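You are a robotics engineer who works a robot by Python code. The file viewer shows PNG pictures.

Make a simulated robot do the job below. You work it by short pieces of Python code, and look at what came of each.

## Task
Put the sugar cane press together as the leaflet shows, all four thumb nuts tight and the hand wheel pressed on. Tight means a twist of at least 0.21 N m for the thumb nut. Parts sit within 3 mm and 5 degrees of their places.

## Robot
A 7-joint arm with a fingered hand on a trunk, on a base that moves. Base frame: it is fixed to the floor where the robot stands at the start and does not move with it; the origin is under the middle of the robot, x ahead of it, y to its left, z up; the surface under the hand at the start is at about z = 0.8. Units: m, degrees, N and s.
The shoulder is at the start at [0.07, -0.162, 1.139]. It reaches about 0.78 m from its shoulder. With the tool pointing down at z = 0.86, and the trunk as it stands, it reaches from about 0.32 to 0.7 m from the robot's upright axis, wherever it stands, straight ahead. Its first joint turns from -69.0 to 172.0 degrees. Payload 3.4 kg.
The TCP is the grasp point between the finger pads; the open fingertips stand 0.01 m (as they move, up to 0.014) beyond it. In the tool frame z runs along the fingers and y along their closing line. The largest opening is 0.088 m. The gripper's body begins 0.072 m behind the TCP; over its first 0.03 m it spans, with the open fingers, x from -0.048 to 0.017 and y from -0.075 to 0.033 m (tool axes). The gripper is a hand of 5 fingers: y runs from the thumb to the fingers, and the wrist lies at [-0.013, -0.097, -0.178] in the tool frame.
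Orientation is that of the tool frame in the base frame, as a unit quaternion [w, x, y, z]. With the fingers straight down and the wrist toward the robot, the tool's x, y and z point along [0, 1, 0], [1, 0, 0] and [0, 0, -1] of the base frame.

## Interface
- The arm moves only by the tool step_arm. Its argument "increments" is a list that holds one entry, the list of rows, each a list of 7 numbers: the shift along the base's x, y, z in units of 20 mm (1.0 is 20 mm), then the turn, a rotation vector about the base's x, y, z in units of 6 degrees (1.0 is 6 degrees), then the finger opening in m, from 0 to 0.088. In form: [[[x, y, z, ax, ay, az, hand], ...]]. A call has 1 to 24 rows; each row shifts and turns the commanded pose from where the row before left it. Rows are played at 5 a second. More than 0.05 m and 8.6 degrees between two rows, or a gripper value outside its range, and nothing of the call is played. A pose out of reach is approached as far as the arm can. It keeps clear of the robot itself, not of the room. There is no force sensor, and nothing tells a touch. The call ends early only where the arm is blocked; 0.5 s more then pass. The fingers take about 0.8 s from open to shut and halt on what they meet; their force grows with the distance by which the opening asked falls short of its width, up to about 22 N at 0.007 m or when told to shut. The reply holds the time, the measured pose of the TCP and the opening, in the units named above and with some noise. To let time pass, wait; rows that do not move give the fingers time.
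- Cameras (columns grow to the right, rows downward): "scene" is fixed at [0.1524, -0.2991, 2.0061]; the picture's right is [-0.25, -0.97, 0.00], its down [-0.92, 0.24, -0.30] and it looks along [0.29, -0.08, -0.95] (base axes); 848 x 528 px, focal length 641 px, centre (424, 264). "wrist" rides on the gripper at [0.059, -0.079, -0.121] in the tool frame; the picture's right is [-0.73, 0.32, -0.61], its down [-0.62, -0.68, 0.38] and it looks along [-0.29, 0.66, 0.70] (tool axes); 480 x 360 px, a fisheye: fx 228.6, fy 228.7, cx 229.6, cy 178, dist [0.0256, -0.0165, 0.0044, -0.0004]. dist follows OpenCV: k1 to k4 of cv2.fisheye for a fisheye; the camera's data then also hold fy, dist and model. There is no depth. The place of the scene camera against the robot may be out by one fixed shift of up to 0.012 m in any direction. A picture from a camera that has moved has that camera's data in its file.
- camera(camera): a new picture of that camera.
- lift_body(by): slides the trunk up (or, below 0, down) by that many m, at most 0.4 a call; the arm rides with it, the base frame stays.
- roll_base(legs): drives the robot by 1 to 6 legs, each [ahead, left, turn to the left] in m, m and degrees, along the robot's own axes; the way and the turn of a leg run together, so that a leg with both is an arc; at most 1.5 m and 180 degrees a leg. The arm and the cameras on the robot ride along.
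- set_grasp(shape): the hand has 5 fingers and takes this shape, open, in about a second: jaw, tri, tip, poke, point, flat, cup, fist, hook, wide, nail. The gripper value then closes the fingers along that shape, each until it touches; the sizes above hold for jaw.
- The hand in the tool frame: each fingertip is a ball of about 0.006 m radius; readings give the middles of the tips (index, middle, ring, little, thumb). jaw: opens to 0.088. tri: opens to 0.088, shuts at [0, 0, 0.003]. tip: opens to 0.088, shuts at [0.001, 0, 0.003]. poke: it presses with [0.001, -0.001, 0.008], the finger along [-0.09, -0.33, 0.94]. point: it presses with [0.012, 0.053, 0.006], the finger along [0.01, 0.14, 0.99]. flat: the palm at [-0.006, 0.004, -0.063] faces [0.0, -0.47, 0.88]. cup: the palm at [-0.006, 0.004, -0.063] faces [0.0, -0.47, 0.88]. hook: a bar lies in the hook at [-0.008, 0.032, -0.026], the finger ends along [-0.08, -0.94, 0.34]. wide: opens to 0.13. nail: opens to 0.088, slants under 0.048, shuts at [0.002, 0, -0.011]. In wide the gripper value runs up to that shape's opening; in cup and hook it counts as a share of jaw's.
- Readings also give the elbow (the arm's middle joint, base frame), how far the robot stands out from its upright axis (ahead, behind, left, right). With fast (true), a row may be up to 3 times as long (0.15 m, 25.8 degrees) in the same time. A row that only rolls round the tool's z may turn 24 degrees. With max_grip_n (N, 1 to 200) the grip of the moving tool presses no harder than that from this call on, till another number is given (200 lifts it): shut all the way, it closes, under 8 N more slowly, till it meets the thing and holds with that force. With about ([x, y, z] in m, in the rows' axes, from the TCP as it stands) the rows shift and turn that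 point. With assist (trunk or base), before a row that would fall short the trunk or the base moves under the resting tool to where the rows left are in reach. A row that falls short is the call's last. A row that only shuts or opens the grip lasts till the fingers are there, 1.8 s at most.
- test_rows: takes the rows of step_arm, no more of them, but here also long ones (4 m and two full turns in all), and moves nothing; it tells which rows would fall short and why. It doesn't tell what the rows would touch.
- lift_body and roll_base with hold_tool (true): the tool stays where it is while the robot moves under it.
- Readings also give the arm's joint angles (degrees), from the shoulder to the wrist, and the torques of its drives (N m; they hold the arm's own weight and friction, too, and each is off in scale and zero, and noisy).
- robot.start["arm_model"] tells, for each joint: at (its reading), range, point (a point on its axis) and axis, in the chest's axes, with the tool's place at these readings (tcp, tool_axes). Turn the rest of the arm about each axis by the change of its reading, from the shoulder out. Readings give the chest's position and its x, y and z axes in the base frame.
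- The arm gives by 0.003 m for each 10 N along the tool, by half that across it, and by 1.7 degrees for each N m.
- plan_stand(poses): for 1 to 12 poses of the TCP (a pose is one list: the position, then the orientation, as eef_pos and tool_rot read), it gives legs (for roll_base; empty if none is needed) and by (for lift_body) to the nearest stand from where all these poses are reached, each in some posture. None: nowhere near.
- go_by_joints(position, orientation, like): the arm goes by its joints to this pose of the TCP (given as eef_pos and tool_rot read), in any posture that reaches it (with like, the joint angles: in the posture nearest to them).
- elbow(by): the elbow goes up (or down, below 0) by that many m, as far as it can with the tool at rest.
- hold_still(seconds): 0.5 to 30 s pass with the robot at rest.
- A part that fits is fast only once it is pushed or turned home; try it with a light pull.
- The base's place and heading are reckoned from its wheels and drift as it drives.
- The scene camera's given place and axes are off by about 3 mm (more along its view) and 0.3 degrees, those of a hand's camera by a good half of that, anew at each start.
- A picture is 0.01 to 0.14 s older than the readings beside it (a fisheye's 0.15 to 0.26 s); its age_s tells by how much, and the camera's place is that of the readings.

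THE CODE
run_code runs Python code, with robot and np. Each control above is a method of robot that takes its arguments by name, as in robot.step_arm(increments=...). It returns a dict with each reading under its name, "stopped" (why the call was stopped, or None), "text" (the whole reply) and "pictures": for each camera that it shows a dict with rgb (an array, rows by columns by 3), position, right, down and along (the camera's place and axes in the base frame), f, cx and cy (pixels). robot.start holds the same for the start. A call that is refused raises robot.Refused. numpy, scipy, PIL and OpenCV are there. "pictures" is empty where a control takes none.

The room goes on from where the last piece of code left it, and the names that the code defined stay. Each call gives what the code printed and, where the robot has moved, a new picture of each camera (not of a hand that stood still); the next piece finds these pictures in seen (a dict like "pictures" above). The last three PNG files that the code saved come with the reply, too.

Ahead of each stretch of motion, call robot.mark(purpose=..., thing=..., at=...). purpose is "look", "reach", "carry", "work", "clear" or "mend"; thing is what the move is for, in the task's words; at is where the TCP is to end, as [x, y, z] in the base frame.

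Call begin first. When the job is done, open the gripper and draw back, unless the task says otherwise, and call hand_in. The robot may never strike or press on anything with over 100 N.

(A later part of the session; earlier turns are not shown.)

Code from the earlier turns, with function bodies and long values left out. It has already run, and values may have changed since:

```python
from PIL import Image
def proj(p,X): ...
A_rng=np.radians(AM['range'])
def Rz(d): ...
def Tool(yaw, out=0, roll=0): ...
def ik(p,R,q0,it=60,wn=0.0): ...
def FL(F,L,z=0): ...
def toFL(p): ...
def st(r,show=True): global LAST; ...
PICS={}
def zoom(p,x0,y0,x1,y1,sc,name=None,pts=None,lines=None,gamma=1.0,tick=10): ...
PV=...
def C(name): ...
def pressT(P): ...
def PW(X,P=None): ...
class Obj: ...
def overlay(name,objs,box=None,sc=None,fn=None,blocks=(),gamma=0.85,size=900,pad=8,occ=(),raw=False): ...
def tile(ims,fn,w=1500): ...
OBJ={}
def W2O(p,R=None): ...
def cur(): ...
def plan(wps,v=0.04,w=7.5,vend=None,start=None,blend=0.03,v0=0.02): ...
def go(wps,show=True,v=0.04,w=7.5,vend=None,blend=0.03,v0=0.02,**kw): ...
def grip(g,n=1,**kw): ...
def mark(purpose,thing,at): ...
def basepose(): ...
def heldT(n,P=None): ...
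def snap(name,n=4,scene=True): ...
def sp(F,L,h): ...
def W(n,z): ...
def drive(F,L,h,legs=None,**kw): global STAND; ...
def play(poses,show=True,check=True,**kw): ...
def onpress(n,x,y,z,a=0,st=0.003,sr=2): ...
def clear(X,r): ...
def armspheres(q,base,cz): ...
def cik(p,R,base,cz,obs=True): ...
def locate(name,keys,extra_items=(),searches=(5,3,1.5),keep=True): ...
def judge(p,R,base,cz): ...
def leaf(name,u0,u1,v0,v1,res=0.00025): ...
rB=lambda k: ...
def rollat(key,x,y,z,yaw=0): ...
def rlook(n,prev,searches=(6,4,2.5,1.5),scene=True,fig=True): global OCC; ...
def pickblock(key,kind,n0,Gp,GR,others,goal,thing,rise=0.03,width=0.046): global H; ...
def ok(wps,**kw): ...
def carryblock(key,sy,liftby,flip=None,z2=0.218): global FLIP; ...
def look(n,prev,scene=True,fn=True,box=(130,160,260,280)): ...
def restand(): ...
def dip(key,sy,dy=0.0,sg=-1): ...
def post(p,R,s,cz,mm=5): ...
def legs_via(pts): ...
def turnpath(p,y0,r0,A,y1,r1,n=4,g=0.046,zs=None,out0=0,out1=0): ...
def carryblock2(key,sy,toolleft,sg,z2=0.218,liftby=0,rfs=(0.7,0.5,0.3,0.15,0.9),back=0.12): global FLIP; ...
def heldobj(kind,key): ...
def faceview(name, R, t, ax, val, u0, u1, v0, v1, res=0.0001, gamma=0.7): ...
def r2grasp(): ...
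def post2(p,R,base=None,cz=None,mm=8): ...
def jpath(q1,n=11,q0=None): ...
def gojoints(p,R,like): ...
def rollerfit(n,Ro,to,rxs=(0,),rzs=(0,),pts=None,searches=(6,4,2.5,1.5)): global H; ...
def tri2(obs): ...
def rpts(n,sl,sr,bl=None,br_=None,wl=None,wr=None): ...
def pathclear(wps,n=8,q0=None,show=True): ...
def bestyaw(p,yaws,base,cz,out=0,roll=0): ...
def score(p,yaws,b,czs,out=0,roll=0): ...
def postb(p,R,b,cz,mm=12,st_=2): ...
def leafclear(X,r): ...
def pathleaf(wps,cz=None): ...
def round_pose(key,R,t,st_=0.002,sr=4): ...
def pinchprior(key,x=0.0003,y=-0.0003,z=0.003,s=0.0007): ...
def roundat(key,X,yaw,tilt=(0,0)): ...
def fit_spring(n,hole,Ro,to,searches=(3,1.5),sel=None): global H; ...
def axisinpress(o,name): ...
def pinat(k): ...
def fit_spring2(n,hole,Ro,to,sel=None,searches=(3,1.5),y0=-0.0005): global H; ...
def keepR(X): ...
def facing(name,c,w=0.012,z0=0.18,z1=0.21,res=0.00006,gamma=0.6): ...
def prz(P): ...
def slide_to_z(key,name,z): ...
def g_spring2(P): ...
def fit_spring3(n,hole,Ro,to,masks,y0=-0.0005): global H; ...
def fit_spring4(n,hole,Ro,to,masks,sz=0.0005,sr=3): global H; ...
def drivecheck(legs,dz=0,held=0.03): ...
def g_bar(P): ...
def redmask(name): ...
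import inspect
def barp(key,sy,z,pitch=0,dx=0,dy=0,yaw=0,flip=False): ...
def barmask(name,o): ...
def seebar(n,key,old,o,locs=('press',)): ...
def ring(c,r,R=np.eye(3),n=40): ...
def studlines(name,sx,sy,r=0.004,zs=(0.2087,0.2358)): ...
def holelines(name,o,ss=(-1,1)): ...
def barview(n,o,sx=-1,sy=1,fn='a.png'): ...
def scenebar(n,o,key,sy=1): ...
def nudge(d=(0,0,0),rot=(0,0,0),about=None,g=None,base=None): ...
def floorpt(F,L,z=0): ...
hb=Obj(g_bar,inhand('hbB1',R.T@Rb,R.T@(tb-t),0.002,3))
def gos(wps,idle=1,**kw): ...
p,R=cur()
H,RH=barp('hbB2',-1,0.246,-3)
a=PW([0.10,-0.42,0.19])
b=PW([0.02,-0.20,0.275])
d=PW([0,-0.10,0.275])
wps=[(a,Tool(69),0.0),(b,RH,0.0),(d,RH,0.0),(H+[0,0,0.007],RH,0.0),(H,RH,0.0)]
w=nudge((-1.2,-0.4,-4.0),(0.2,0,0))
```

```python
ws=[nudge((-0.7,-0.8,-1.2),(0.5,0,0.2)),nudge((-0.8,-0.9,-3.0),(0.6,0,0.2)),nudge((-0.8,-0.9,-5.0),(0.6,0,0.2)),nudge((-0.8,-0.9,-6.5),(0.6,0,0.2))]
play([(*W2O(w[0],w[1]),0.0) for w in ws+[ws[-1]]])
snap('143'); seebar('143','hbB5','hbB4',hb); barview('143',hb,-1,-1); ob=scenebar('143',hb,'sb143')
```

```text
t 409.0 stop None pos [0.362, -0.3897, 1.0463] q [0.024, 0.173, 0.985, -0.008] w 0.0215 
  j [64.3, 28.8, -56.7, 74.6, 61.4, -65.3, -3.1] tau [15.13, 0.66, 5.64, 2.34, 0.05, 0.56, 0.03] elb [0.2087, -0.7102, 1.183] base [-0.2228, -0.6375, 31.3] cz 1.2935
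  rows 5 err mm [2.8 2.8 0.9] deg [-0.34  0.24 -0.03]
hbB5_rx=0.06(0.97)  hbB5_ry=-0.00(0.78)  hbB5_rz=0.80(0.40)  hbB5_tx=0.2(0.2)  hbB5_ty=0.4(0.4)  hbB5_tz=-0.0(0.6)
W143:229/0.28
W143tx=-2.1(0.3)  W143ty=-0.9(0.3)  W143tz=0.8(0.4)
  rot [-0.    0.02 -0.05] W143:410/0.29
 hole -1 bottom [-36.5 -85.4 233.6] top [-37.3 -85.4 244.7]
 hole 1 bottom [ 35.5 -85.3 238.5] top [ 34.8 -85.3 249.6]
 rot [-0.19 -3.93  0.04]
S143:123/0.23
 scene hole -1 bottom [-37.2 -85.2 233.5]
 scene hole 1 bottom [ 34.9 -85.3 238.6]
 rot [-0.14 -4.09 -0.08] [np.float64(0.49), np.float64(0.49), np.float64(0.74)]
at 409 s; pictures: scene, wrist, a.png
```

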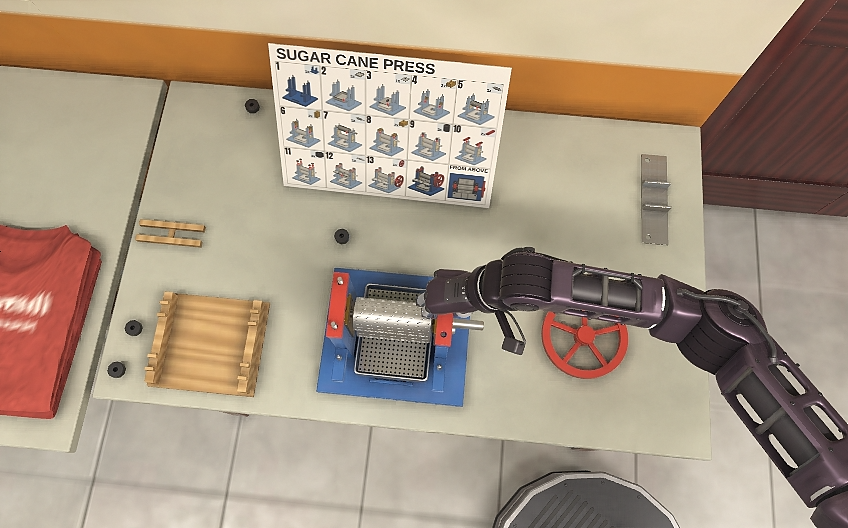

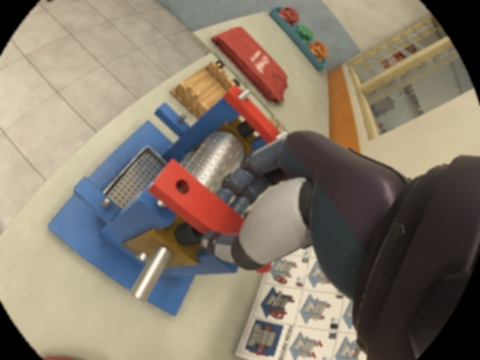

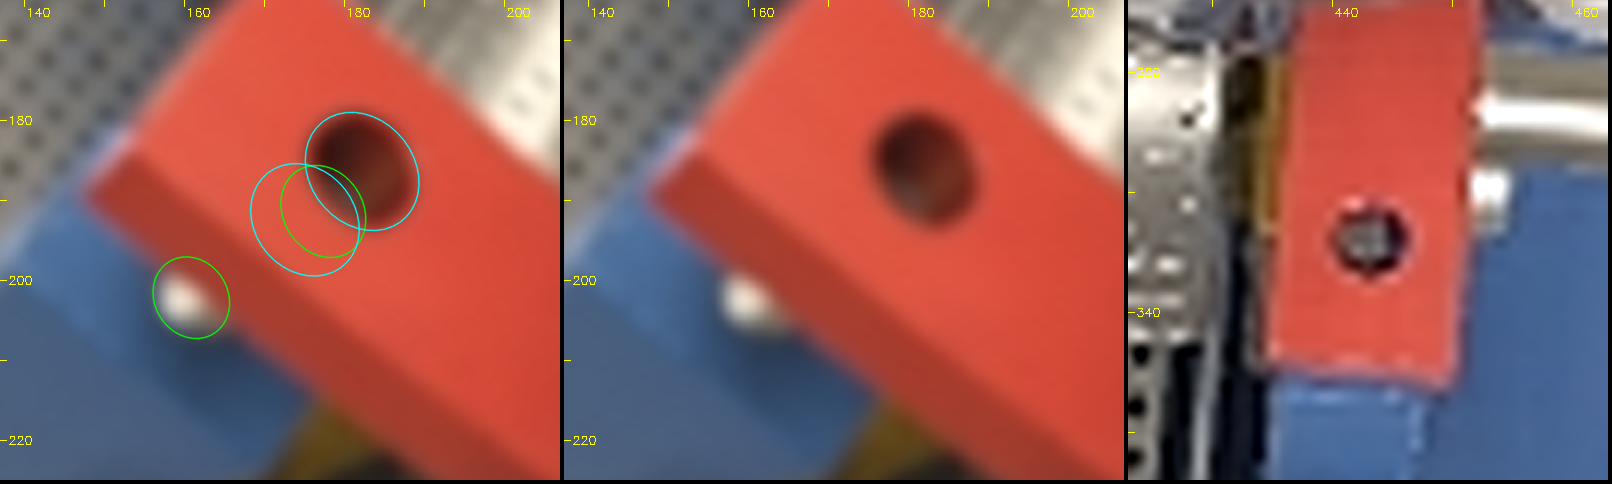

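```python
ws=[nudge((0.5,0.1,-0.8),(0,1.0,0)),nudge((0.8,0.1,-2.4),(0,2.0,0)),nudge((0.9,0.1,-4.2),(0,2.8,0)),nudge((1.0,0.1,-6.0),(0,3.3,0))]
play([(*W2O(w[0],w[1]),0.0) for w in ws+[ws[-1]]])
snap('144'); seebar('144','hbB6','hbB5',hb); ob=scenebar('144',hb,'sb144')
```

```text
t 410.3 stop None pos [0.363, -0.3891, 1.0409] q [-0.001, 0.171, 0.985, -0.002] w 0.0215 
  j [63.8, 28.3, -55.6, 71.6, 64.5, -64.7, -5.6] tau [15.28, 2.02, 5.82, 2.28, 0.04, 0.64, 0.02] elb [0.2078, -0.71, 1.1827] base [-0.2228, -0.6375, 31.3] cz 1.2935
  rows 5 err mm [2.8 3.7 1.5] deg [-0.36 -0.14  0.21]
hbB6_rx=0.02(0.97)  hbB6_ry=0.44(0.81)  hbB6_rz=0.15(0.39)  hbB6_tx=-0.2(0.2)  hbB6_ty=0.1(0.4)  hbB6_tz=-0.2(0.6)
W144:224/0.31
W144tx=-2.1(0.3)  W144ty=-0.6(0.3)  W144tz=0.8(0.4)
  rot [ 0.    0.03 -0.05] W144:465/0.34
 hole -1 bottom [-36.2 -84.8 229.7] top [-36.3 -84.8 240.8]
 hole 1 bottom [ 36.  -84.5 230.4] top [ 35.9 -84.5 241.5]
 rot [-0.06 -0.55  0.21]
S144:111/0.18
 scene hole -1 bottom [-35.9 -84.6 229.8]
 scene hole 1 bottom [ 36.3 -84.2 230.5]
 rot [-0.02 -0.54  0.37] [np.float64(0.49), np.float64(0.5), np.float64(0.72)]
at 410 s; pictures: scene, wrist
```

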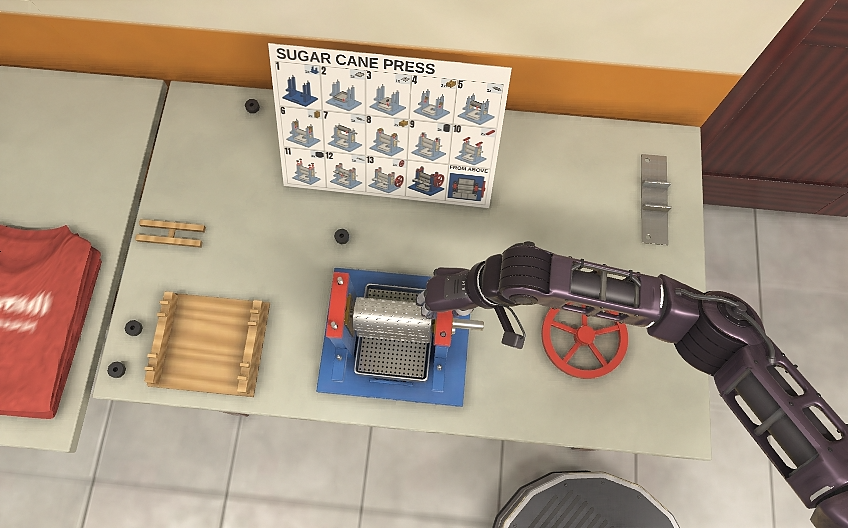

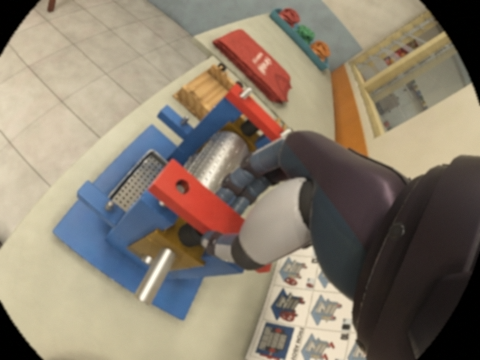

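```python
w2=nudge((0,-0.2,-21.0),(0,0.5,-0.2))
gos([w2],v=0.006,v0=0.004,vend=0.003)
snap('145'); seebar('145','hbB7','hbB6',hb); barview('145',hb,-1,-1)
```

```text
t 411.4 stop None pos [0.364, -0.391, 1.0216] q [-0.007, 0.172, 0.985, 0.0] w 0.0218 
  j [62.0, 27.8, -55.5, 69.8, 64.5, -62.4, -7.2] tau [13.74, 0.97, 4.49, 1.78, 0.1, 0.22, 0.02] elb [0.2036, -0.7097, 1.1744] base [-0.2228, -0.6375, 31.3] cz 1.2936
  rows 5 err mm [3.9 2.  3.2] deg [-0.2   0.03  0.3 ]
hbB7_rx=0.22(1.02)  hbB7_ry=0.08(0.85)  hbB7_rz=0.80(0.48)  hbB7_tx=0.2(0.2)  hbB7_ty=-0.2(0.4)  hbB7_tz=-0.1(0.6)
W145:207/0.22
W145tx=-1.3(0.3)  W145ty=-0.6(0.3)  W145tz=0.4(0.4)
  rot [ 0.02  0.04 -0.05] W145:462/0.27
 hole -1 bottom [-35.1 -86.  210.2] top [-35.1 -86.  221.3]
 hole 1 bottom [ 37.1 -84.8 210.1] top [ 37.1 -84.8 221.2]
 rot [0.24 0.08 0.95]
at 411 s; pictures: scene, wrist, a.png
```

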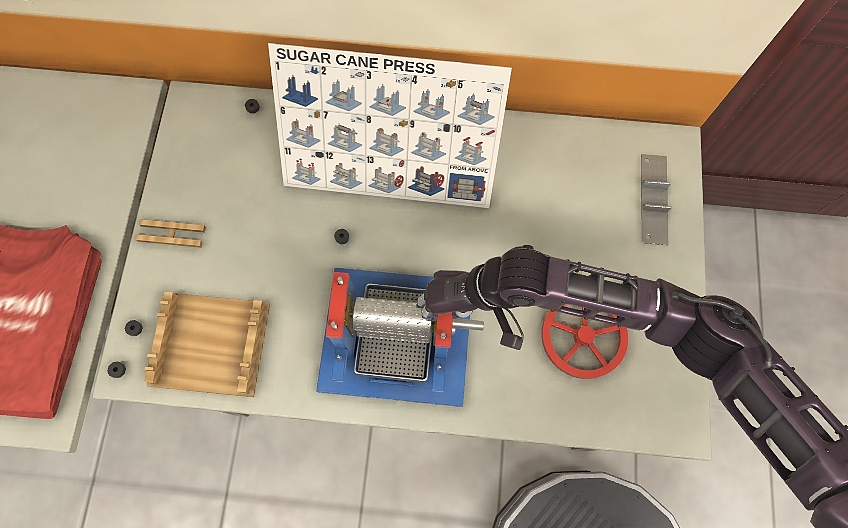

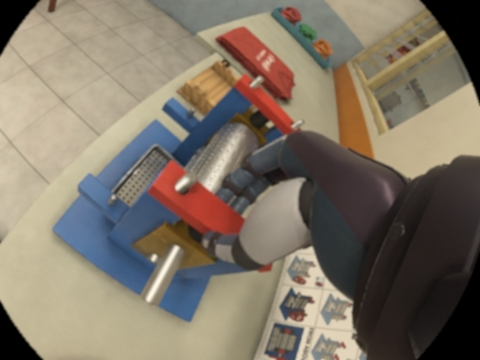

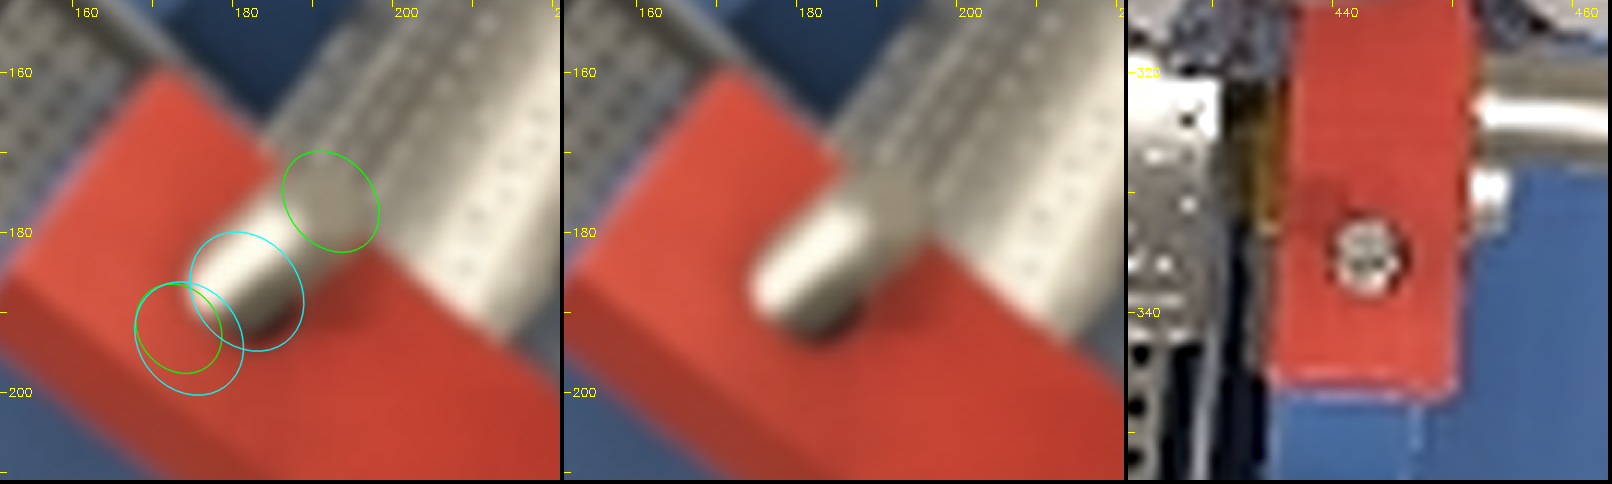

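```python
import time
print(np.degrees(A_rng).round()); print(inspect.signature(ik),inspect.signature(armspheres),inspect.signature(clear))
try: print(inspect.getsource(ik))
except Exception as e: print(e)
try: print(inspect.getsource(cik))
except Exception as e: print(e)
ST={'RF':(-1,-1),'RB':(1,-1),'LF':(-1,1),'LB':(1,1)}
def studp(k,z=0.232): return PW([ST[k][0]*0.0361,ST[k][1]*0.085,z])
for k in('nA','nB','nC','nD'): print(k,toFL(W(k,0)).round(3))
t0=time.time()
for F,L,h,cz in [(0,-0.25,12,1.34),(0,-0.25,12,1.2),(0,0,0,1.3),(0,0,20,1.3),(-0.05,0.1,20,1.3),(0,0.2,46,1.3)]:
    b=sp(F,L,h); print((F,L,h,cz))
    for k in('RF','LB'):
        print('  ',k,[(y,(judge(studp(k),Tool(y),b,cz) or [-1])[0]) for y in range(-180,180,20)])
print(time.time()-t0)
```

```text
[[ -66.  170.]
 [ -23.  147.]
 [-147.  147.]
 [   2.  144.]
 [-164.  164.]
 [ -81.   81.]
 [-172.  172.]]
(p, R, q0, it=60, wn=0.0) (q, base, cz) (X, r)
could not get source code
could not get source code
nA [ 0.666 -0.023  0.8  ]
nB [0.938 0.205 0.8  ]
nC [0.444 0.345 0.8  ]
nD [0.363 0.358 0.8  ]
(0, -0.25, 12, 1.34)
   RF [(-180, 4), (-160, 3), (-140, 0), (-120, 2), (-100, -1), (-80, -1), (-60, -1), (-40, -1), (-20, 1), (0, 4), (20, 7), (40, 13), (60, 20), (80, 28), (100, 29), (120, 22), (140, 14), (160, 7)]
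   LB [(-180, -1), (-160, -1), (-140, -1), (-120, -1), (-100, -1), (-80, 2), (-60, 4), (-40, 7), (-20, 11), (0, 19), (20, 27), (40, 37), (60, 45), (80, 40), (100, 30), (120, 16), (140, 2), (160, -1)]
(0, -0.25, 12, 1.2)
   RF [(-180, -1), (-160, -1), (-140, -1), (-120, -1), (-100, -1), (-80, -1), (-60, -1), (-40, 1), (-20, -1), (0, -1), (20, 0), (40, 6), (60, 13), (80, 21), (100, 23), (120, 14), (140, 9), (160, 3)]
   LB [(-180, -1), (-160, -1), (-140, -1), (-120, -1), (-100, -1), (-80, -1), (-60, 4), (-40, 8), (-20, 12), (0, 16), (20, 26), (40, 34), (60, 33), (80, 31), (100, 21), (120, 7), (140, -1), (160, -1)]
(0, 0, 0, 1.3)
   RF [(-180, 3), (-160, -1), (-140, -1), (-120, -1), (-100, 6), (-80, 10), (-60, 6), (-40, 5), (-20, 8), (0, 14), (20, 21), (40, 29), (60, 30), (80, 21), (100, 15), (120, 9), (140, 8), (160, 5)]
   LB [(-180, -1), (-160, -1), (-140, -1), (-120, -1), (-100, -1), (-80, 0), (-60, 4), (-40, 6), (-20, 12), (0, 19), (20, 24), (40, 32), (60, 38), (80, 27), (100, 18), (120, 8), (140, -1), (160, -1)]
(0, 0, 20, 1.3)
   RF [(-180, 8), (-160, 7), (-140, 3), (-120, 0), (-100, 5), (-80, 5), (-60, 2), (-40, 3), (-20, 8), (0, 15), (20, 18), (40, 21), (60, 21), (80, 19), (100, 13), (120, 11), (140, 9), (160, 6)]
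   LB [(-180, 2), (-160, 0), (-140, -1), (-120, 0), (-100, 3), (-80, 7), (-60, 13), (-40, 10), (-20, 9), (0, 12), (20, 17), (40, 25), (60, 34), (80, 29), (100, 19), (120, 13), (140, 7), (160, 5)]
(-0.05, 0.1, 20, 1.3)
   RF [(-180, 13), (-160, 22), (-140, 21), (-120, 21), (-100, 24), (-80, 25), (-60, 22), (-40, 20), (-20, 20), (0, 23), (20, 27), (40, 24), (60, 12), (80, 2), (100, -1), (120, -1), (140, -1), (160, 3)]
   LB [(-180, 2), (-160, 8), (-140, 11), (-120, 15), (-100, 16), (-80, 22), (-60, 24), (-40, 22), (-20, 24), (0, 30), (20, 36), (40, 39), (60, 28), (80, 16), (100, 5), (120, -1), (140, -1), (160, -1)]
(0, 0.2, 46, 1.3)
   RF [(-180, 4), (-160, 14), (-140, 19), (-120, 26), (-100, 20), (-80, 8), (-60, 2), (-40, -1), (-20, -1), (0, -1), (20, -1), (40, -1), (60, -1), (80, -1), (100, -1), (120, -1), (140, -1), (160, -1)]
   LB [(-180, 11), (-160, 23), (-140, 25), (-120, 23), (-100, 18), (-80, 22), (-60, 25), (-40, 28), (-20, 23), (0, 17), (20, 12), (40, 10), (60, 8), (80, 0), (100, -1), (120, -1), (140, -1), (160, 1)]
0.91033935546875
at 411 s; pictures: none, as the robot has not moved
```

```python
YS=list(range(-220,141,20))
def span(k,b,cz,mm=15):
    ms=[(judge(studp(k),Tool(y),b,cz) or [-1])[0] for y in YS]; best=(0,None,None); i=0
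    while i<len(ms):
        if ms[i]>=mm:
            j=i
            while j+1<len(ms) and ms[j+1]>=mm: j+=1
            if YS[j]-YS[i]>best[0]: best=(YS[j]-YS[i],YS[i],YS[j])
            i=j+1
        else: i+=1
    return best
t0=time.time(); RES=[]
for F in(-0.15,-0.08,0):
  for L in(-0.1,0,0.1,0.2,0.3):
    for h in(-15,5,25,45):
      for cz in(1.25,1.35):
        b=sp(F,L,h); s=[span(k,b,cz) for k in ST]; RES.append((sum(x[0] for x in s),F,L,h,cz,s))
RES.sort(key=lambda r:-r[0]); print(time.time()-t0)
for r in RES[:20]:
    b=sp(*r[1:4]); print(r, [bestyaw(W(n,0.011),range(-160,100,20),b,r[4]) for n in('nA','nC','nD')])
```

```text
32.562310457229614
(680, -0.15, -0.1, 45, 1.35, [(200, -140, 60), (160, -120, 40), (180, -80, 100), (140, -60, 80)]) ['--', '--', '--']
(680, -0.15, 0, 45, 1.35, [(180, -140, 40), (140, -120, 20), (200, -120, 80), (160, -100, 60)]) ['--', '--', 'y-20 m30 c88/88']
(680, -0.08, 0, 45, 1.35, [(180, -160, 20), (180, -140, 40), (100, 0, 100), (220, -140, 80)]) ['--', 'y-20 m30 c88/88', 'y20 m37 c88/88']
(640, -0.08, 0.1, 25, 1.35, [(200, -160, 40), (140, -120, 20), (140, -60, 80), (160, -100, 60)]) ['--', 'y0 m36 c88/88', 'y20 m35 c88/88']
(640, 0, 0.3, 25, 1.35, [(120, -160, -40), (100, -120, -20), (220, -180, 40), (200, -160, 40)]) ['--', 'y0 m33 c88/88', 'y0 m30 c88/88']
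(620, 0, 0.1, 25, 1.35, [(160, -100, 60), (200, -160, 40), (120, 20, 140), (140, -60, 80)]) ['y-60 m38 c6/39', 'y20 m35 c88/88', 'y40 m37 c88/88']
(620, 0, 0.2, 25, 1.35, [(180, -180, 0), (180, -160, 20), (100, -20, 80), (160, -100, 60)]) ['y-60 m28 c41/55', 'y20 m36 c88/88', 'y20 m32 c88/88']
(620, 0, 0.3, 5, 1.25, [(160, -160, 0), (140, -140, 0), (160, -120, 40), (160, -120, 40)]) ['y-80 m33 c56/87', 'y20 m32 c87/88', 'y80 m34 c87/88']
(600, -0.15, 0, 25, 1.25, [(160, -120, 40), (160, -120, 40), (140, -60, 80), (140, -80, 60)]) ['--', 'y20 m32 c88/88', 'y20 m39 c88/88']
(600, -0.15, 0, 45, 1.25, [(180, -140, 40), (140, -120, 20), (100, -120, -20), (180, -120, 60)]) ['--', 'y0 m36 c88/88', 'y20 m36 c88/88']
(600, -0.15, 0.1, 25, 1.25, [(160, -140, 20), (140, -120, 20), (160, -100, 60), (140, -100, 40)]) ['--', 'y0 m35 c88/88', 'y20 m36 c88/88']
(600, -0.08, 0, 25, 1.35, [(160, -80, 80), (180, -120, 60), (120, 0, 120), (140, -60, 80)]) ['--', '--', 'y20 m34 c88/88']
(600, -0.08, 0.1, 45, 1.35, [(120, -160, -40), (120, -140, -20), (160, -80, 80), (200, -140, 60)]) ['--', 'y0 m34 c88/88', 'y20 m32 c88/88']
(600, -0.08, 0.2, 25, 1.35, [(160, -140, 20), (120, -120, 0), (160, -100, 60), (160, -120, 40)]) ['--', 'y0 m35 c88/88', 'y20 m35 c88/88']
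(600, 0, 0.2, 5, 1.35, [(200, -160, 40), (140, -120, 20), (120, -20, 100), (140, -80, 60)]) ['--', 'y20 m39 c88/88', 'y20 m31 c88/88']
(580, -0.15, 0.1, 45, 1.35, [(120, -140, -20), (100, -120, -20), (200, -140, 60), (160, -120, 40)]) ['--', 'y-40 m30 c88/88', 'y0 m33 c88/88']
(560, -0.15, -0.1, 45, 1.25, [(80, -140, -60), (160, -120, 40), (160, -80, 80), (160, -100, 60)]) ['--', '--', 'y0 m32 c88/88']
(560, -0.08, 0.2, 25, 1.25, [(140, -140, 0), (140, -140, 0), (100, -140, -40), (180, -140, 40)]) ['--', 'y20 m39 c88/88', 'y40 m35 c88/88']
(540, -0.15, 0, 25, 1.35, [(180, -120, 60), (120, -80, 40), (140, -60, 80), (100, -40, 60)]) ['--', '--', '--']
(540, -0.15, 0.2, 25, 1.25, [(140, -140, 0), (80, -100, -20), (180, -140, 40), (140, -120, 20)]) ['--', 'y0 m35 c88/88', 'y20 m37 c88/88']
at 411 s; pictures: none, as the robot has not moved
```

```python
def track(p,y0,y1,q,b,cz,step=8,mm=8):
    Rb_=Rz(b[2]); q=np.radians(q); last=y0; ql=q; s=np.sign(y1-y0)
    for y in np.arange(y0+s*step,y1+s*1e-6,s*step):
        q,e,a=ik(Rb_.T@(p-np.array([b[0],b[1],cz])),Rb_.T@Tool(y),q,12)
        m=np.degrees(np.minimum(q-A_rng[:,0],A_rng[:,1]-q)); 
        if m.min()<mm or e>0.001: break
        X,r,pts=armspheres(q,b,cz)
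        if clear(X,r)<0.025 or leafclear(X,r)<0.03: break
        last=y; ql=q
    return last,np.degrees(ql)
def stroke(k,b,cz,ym=-40,mm=8):
    p=studp(k); r=cik(p,Tool(ym),b,cz)
    if r is None: return (0,)
    q,m,cl,E=r; okk=np.where((q[:,2]<30)&(q[:,1]>0)&(m>mm))[0]; best=(0,)
    for i in okk[::max(1,len(okk)//4)]:
        hi,qh=track(p,ym,ym+200,q[i],b,cz,mm=mm); lo,ql=track(p,ym,ym-200,q[i],b,cz,mm=mm)
        if hi-lo>best[0]: best=(int(hi-lo),int(lo),int(hi),q[i].round().astype(int).tolist())
    return best
t0=time.time()
for F,L,h,cz in[(0,0.2,25,1.35),(0,0.3,25,1.35),(-0.04,0.2,25,1.35),(-0.04,0.2,25,1.29),(-0.04,0.2,35,1.35),(0,0.25,20,1.29),(-0.04,0.12,30,1.35),(0,0.25,25,1.42)]:
    b=sp(F,L,h); print((F,L,h,cz),[(k,stroke(k,b,cz)[:3]) for k in ST],[bestyaw(W(n,0.011),range(-160,100,20),b,cz) for n in('nA','nC','nD')])
print(time.time()-t0)
```

```text
(0, 0.2, 25, 1.35) [('RF', (120, -112, 8)), ('RB', (112, -104, 8)), ('LF', (176, -72, 104)), ('LB', (168, -96, 72))] ['y-60 m28 c41/55', 'y20 m36 c88/88', 'y20 m32 c88/88']
(0, 0.3, 25, 1.35) [('RF', (136, -168, -32)), ('RB', (128, -144, -16)), ('LF', (184, -120, 64)), ('LB', (176, -128, 48))] ['--', 'y0 m33 c88/88', 'y0 m30 c88/88']
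(-0.04, 0.2, 25, 1.35) [('RF', (120, -104, 16)), ('RB', (136, -120, 16)), ('LF', (176, -96, 80)), ('LB', (200, -136, 64))] ['--', 'y20 m42 c88/88', 'y20 m32 c88/88']
(-0.04, 0.2, 25, 1.29) [('RF', (168, -176, -8)), ('RB', (152, -144, 8)), ('LF', (192, -112, 80)), ('LB', (160, -88, 72))] ['y-60 m32 c34/51', 'y20 m36 c88/88', 'y40 m36 c88/88']
(-0.04, 0.2, 35, 1.35) [('RF', (152, -176, -24)), ('RB', (144, -152, -8)), ('LF', (136, -96, 40)), ('LB', (200, -144, 56))] ['--', 'y0 m30 c88/88', 'y20 m34 c88/88']
(0, 0.25, 20, 1.29) [('RF', (168, -184, -16)), ('RB', (152, -152, 0)), ('LF', (200, -136, 64)), ('LB', (168, -96, 72))] ['y-80 m38 c51/77', 'y20 m31 c86/88', 'y60 m33 c84/88']
(-0.04, 0.12, 30, 1.35) [('RF', (192, -136, 56)), ('RB', (176, -136, 40)), ('LF', (176, -48, 128)), ('LB', (168, -80, 88))] ['--', 'y20 m41 c88/88', 'y20 m30 c88/88']
(0, 0.25, 25, 1.42) [('RF', (0,)), ('RB', (104, -112, -8)), ('LF', (96, -112, -16)), ('LB', (176, -136, 40))] ['--', 'y-20 m30 c88/88', 'y0 m36 c88/88']
26.638113260269165
at 411 s; pictures: none, as the robot has not moved
```

```python
p,R=cur(); up=PW([-0.005,-0.095,0.305]); mark('clear','red bar',up)
grip(0.04,n=1,max_grip_n=200)
wps=[(p+[0,0,0.03],R,0.04),(up,Tool(64),0.046)]
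print(ok(wps)); gos(wps,v=0.025,v0=0.008,idle=0)
snap('146'); locate('W146',['press'])
bRP=Obj(g_bar,onpress('bRP',0,-0.085,0.2095,0,0.001,1)); OBJ['bRP']=bRP
lg,Fm=legs_via([(-0.03,0.19,25)]); drivecheck(lg)
```

```text
t 412.9 stop None pos [0.3632, -0.3907, 1.0183] q [-0.006, 0.173, 0.985, -0.002] w 0.04 
  j [61.8, 27.8, -55.5, 69.7, 64.5, -62.3, -7.3] tau [14.69, 1.8, 4.95, 2.35, 0.0, 0.44, -0.01] elb [0.2008, -0.7087, 1.1713] base [-0.2228, -0.6375, 31.3] cz 1.2935
  rows 1 err mm [ 3.1  2.3 -0.1] deg [-0.44 -0.04  0.18]
(True, 'every row is in reach')
t 414.4 stop None pos [0.3563, -0.3973, 1.1078] q [0.0, 0.23, 0.973, 0.0] w 0.0448 
  j [71.2, 31.8, -57.9, 80.2, 64.1, -71.3, 8.8] tau [14.44, 1.45, 5.74, 1.06, -0.08, 0.39, -0.04] elb [0.2197, -0.7211, 1.2173] base [-0.2228, -0.6375, 31.3] cz 1.2889
  rows 5 err mm [2.1 1.3 1.1] deg [0.   0.   0.38]
W146tx=-1.7(0.4)  W146ty=-0.5(0.4)  W146tz=-1.0(0.5)
  rot [0.11 0.05 0.01] W146:357/0.42
legs [[0.621, 0.611, -7.283]] max F 0.022
  press [75, 45, 110, 128, 124, 139, 196, 276] leaflet [57, 58, 59, 68, 137, 148, 149, 172] end [0.475 0.561 1.108]
at 414 s; pictures: scene, wrist
```

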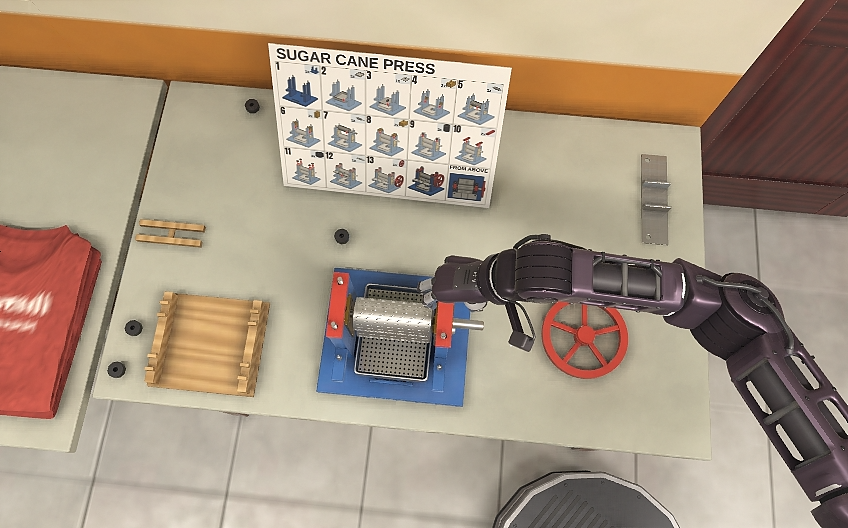

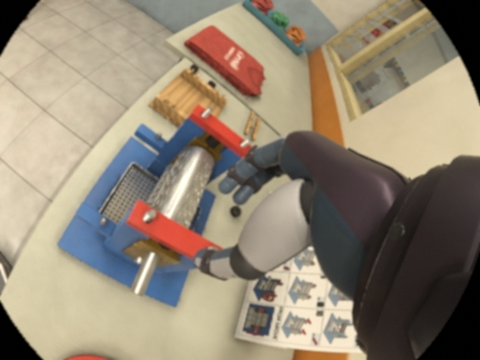

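```python
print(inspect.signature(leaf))
ims=[]
for k in('nA','nB','nC','nD'):
    X=W(k,0.008); c_=[]
    for n in PICS:
        if n[0]!='W': continue
        c=C(n); d=X-c['position']; dist=np.linalg.norm(d)
        if d@c['along']/dist<0.6: continue
        u=proj(c,X)
        if not(20<u[0]<460 and 20<u[1]<340): continue
        if 'mask' in PICS[n] and PICS[n]['mask'][int(u[1])-8:int(u[1])+8,int(u[0])-8:int(u[0])+8].any(): continue
        c_.append((dist,n,u))
    c_.sort(key=lambda r:r[0]); print(k,[(round(a,2),b) for a,b,_ in c_[:12]])
    used=[]
    for dist,n,u in c_:
        if any(np.linalg.norm(C(n)['position']-x)<0.04 for x in used): continue
        used.append(C(n)['position']); s=0.03/dist*230; ims.append(zoom(PICS[n],u[0]-s,u[1]-s,u[0]+s,u[1]+s,400/(2*round(s)+1),gamma=0.55,tick=0))
        if len(used)==4: break
tile(ims,'a.png',1700)
```

```text
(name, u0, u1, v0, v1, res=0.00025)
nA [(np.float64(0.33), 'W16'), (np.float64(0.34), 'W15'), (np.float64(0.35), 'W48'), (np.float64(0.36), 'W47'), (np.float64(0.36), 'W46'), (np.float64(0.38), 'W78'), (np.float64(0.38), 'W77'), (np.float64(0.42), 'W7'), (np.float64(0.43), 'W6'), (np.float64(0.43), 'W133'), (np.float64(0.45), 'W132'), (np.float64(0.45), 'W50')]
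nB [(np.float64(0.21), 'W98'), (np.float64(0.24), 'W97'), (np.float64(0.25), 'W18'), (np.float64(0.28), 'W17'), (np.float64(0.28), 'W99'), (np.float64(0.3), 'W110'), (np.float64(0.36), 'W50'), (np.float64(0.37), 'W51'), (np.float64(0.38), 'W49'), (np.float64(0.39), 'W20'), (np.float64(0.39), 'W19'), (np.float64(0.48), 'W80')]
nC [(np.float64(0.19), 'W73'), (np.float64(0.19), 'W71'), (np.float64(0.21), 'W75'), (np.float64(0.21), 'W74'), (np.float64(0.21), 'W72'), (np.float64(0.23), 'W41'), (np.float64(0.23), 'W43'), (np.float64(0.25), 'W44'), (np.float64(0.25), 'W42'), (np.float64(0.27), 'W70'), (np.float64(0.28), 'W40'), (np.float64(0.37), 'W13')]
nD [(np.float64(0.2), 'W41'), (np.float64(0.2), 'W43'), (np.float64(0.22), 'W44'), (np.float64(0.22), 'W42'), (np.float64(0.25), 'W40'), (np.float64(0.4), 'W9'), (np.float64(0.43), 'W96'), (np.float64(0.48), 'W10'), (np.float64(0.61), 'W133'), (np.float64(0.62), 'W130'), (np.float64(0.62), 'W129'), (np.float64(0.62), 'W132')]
at 414 s; pictures: a.png
```

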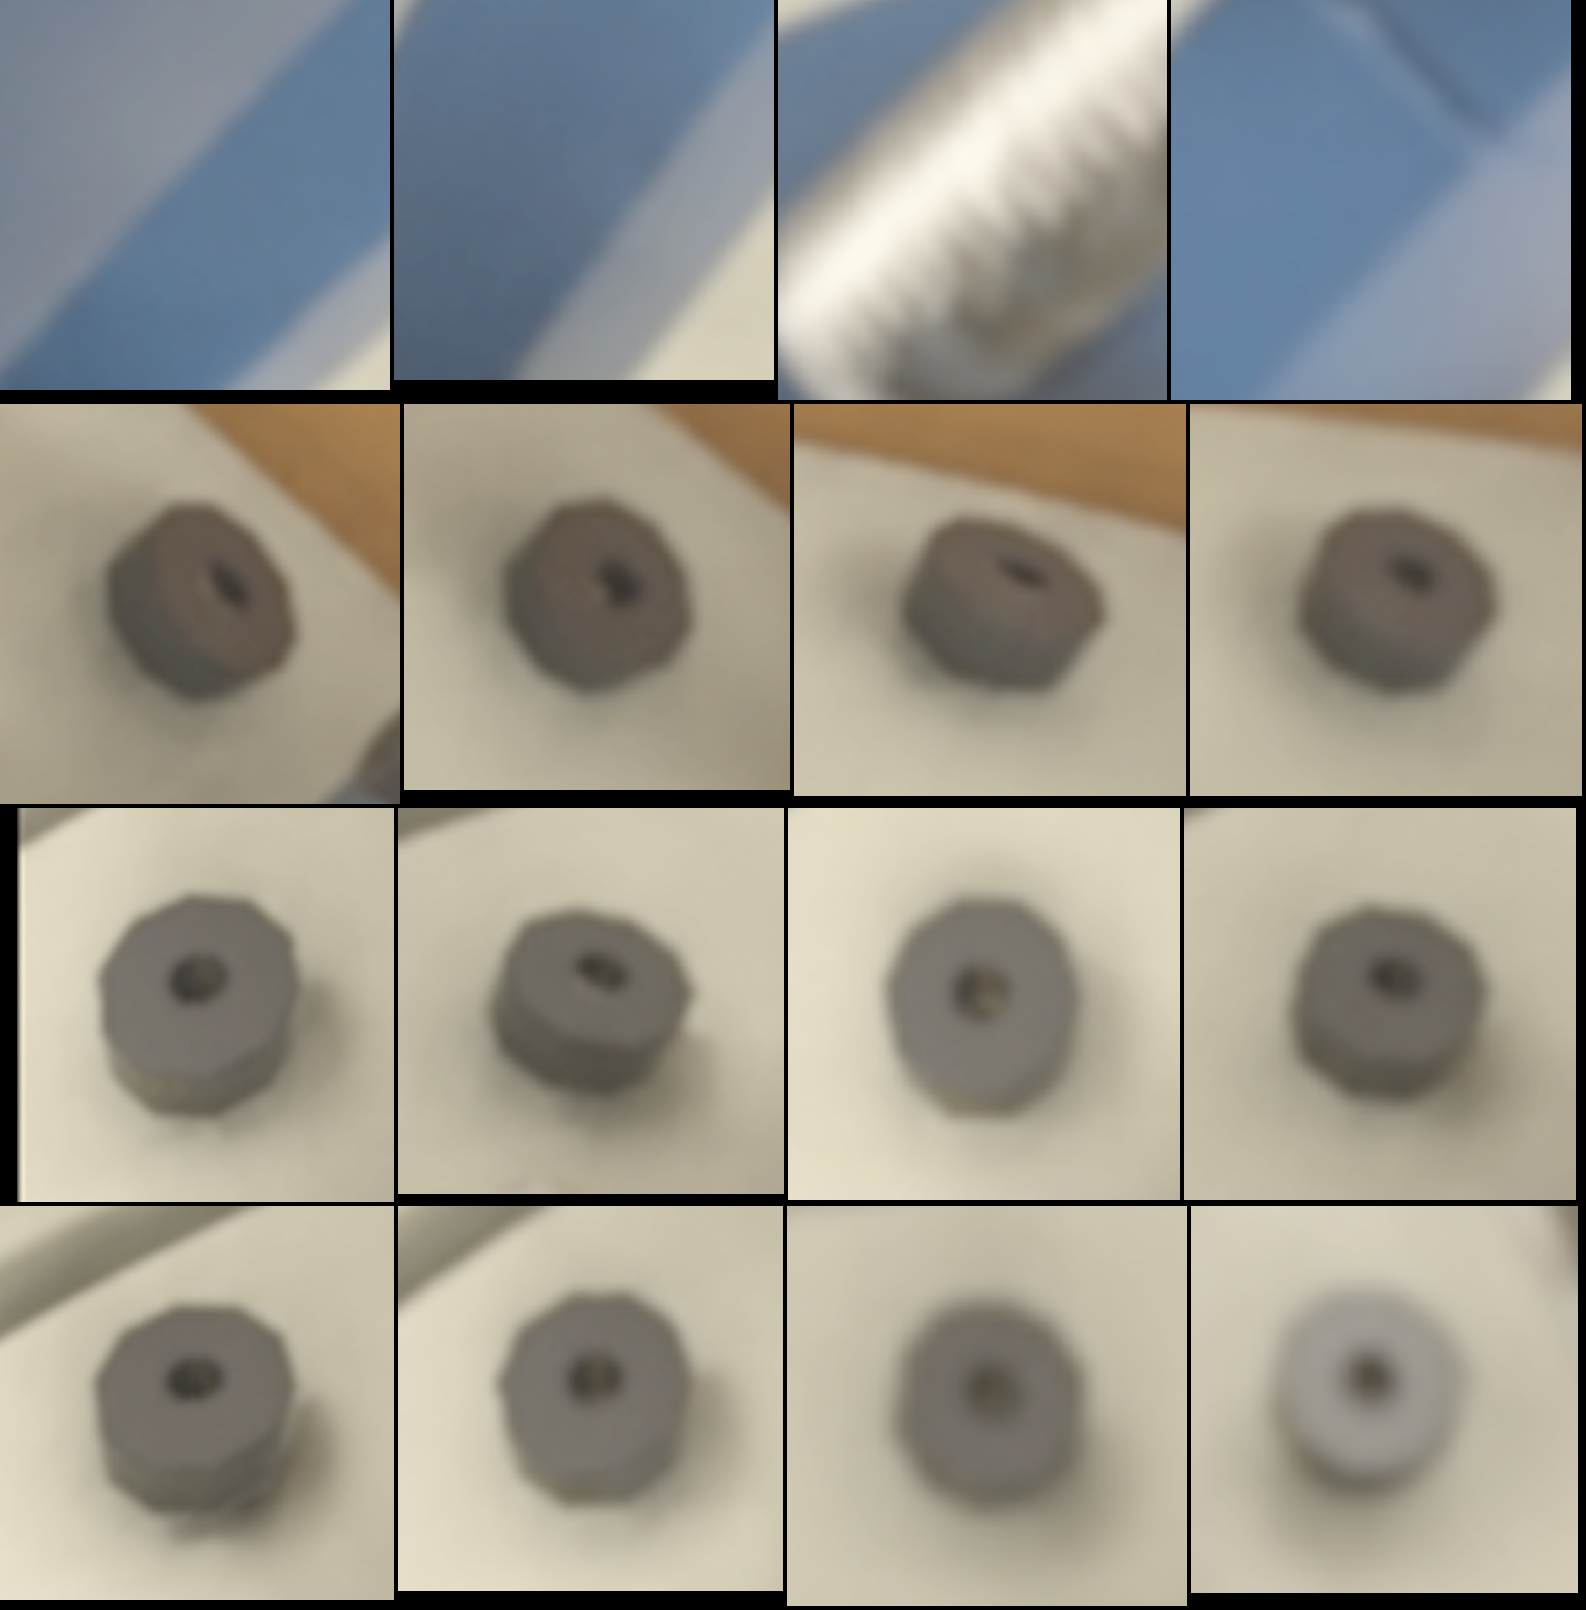

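```python
im1=zoom(PICS['S146'],275,110,500,210,7,tick=0)
Image.fromarray(im1).save('a.png')
X=np.r_[FL(0.79,0.06)[:2],0.86]; c_=[]
for n in PICS:
    if n[0]!='W': continue
    c=C(n); d=X-c['position']; dist=np.linalg.norm(d)
    if d@c['along']/dist<0.5: continue
    u=proj(c,X)
    if not(20<u[0]<460 and 20<u[1]<340): continue
    if 'mask' in PICS[n] and PICS[n]['mask'][int(u[1])-8:int(u[1])+8,int(u[0])-8:int(u[0])+8].any(): continue
    if toFL(c['position'])[0]>0.7: continue
    c_.append((round(dist,2),n,u.round()))
c_.sort(key=lambda r:r[0]); print(c_[:12])
ims=[zoom(PICS[n],u[0]-50,u[1]-50,u[0]+50,u[1]+50,5,tick=0) for d,n,u in c_[:6]]; tile(ims,'b.png',1600)
```

```text
[(np.float64(0.44), 'W81', array([322.,  90.])), (np.float64(0.45), 'W82', array([301.,  97.])), (np.float64(0.46), 'W46', array([198.,  28.])), (np.float64(0.46), 'W47', array([200.,  24.])), (np.float64(0.46), 'W48', array([202.,  21.])), (np.float64(0.46), 'W80', array([292., 102.])), (np.float64(0.51), 'W0', array([196., 160.])), (np.float64(0.51), 'W133', array([307., 273.])), (np.float64(0.52), 'W76', array([166.,  51.])), (np.float64(0.52), 'W132', array([294., 279.])), (np.float64(0.53), 'W79', array([140.,  60.])), (np.float64(0.53), 'W126', array([291., 274.]))]
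at 414 s; pictures: a.png, b.png
```

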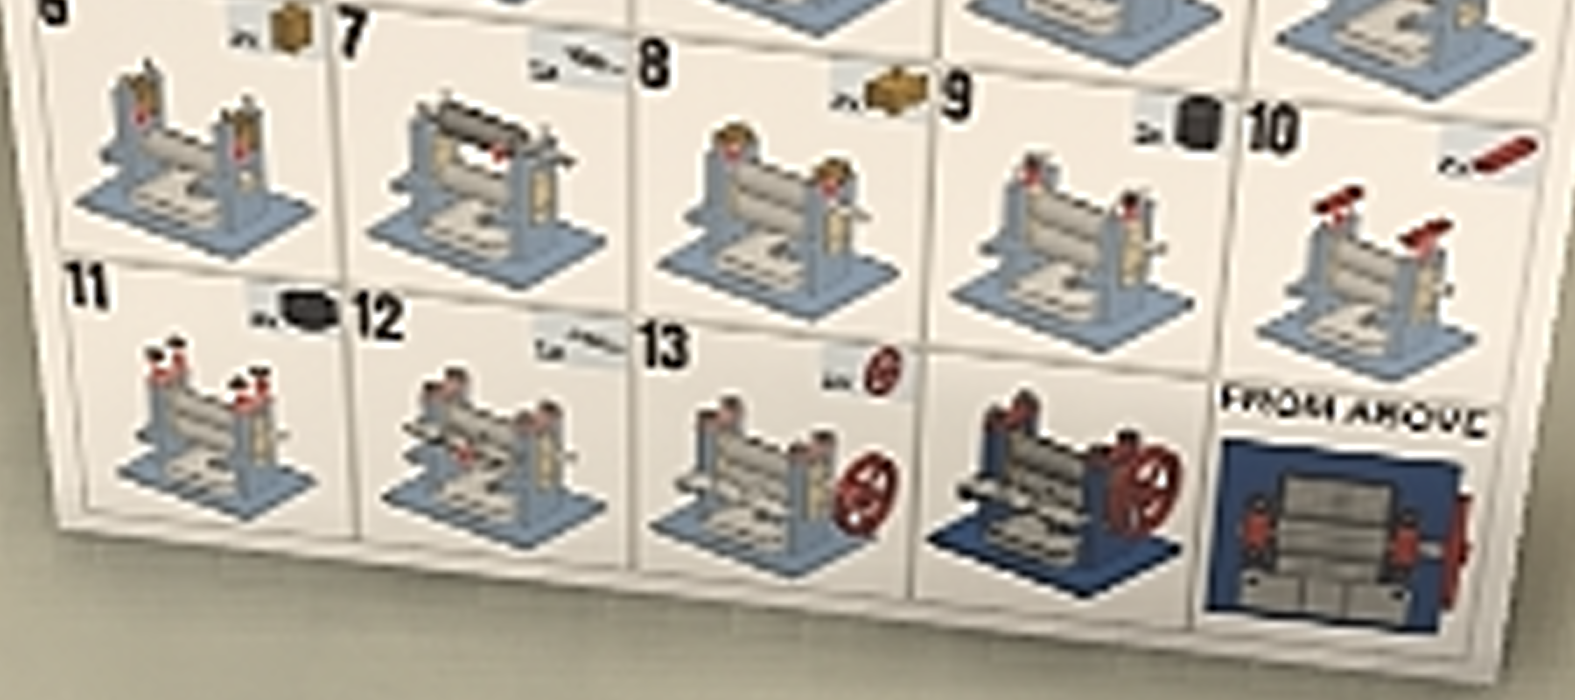

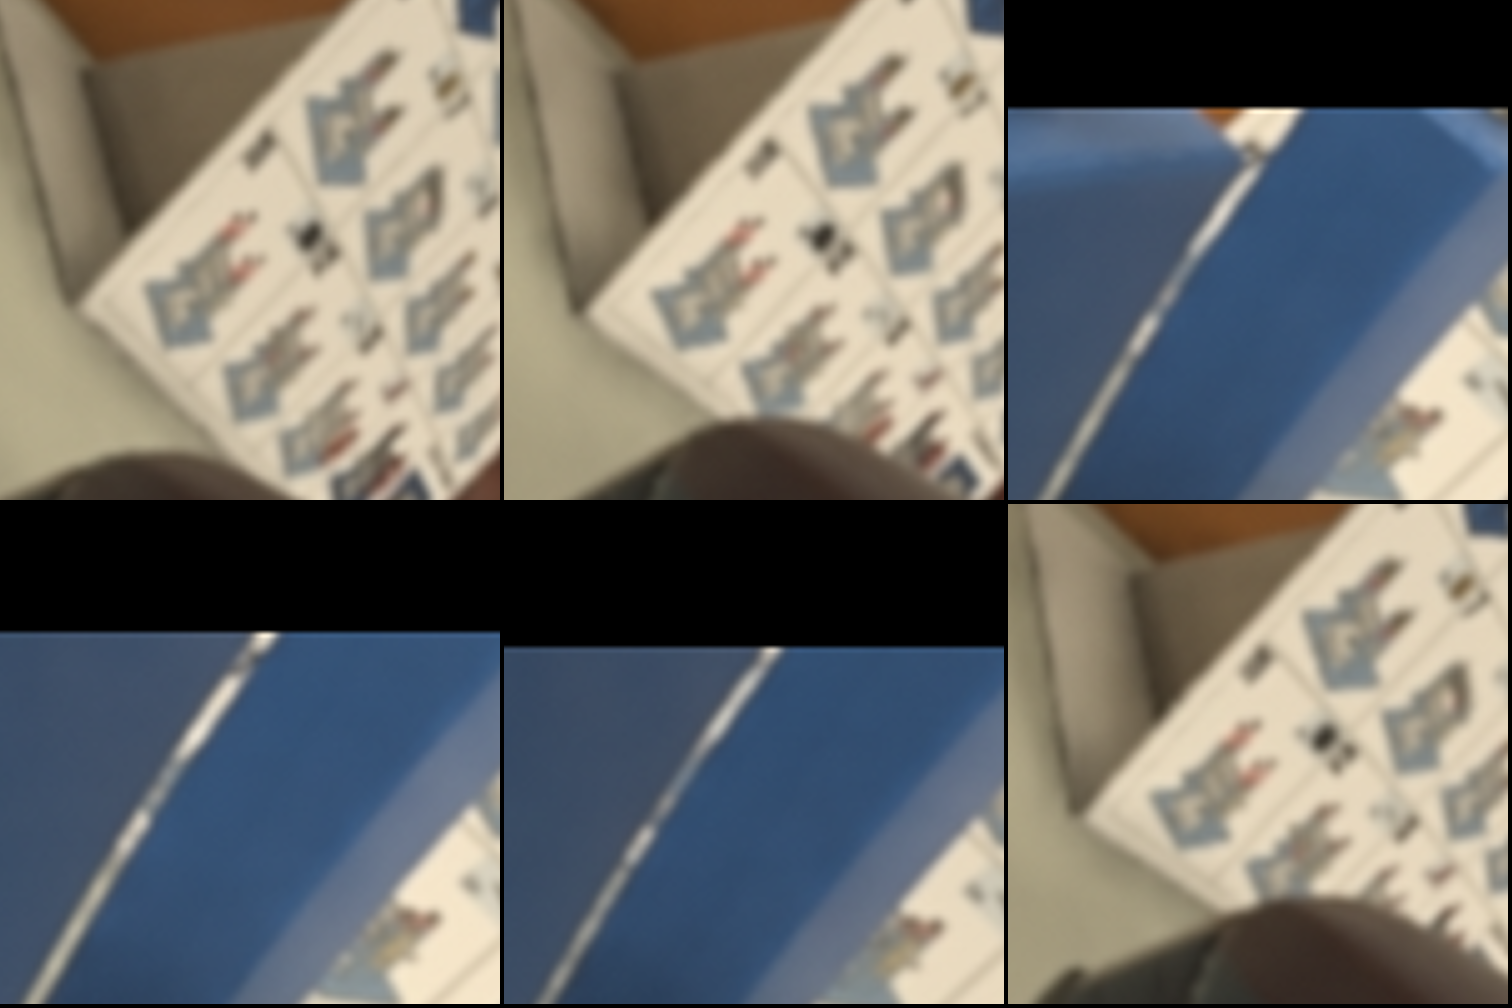

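```python
mark('reach','thumb nut',W('nC',0.011))
drive(0,0,0,legs=lg)
snap('147')
print(basepose(),toFL(cur()[0]),np.degrees(np.arctan2(cur()[1][1,1],cur()[1][0,1])))
```

```text
t 419.3 stop None pos [0.6345, 0.3338, 1.1067] q [-0.002, 0.297, 0.955, -0.001] w 0.0448 
  j [71.2, 31.7, -57.9, 80.2, 63.8, -71.4, 9.4] tau [14.45, 1.8, 5.69, 1.46, -0.09, 0.44, -0.02] elb [0.457, 0.0326, 1.2156] base [0.0253, 0.1709, 24.5] cz 1.2895
resync mm [ 8.1 -7.4 -0.4] deg [-0.01  0.17 -0.68]
base F,L [-0.039  0.164  0.   ] 25.5
(np.float64(0.0203124070617424), np.float64(0.1677496971684211), np.float64(25.48255412868388)) [0.471  0.5353 1.1063] 56.51893615741651
at 419 s; pictures: scene, wrist
```

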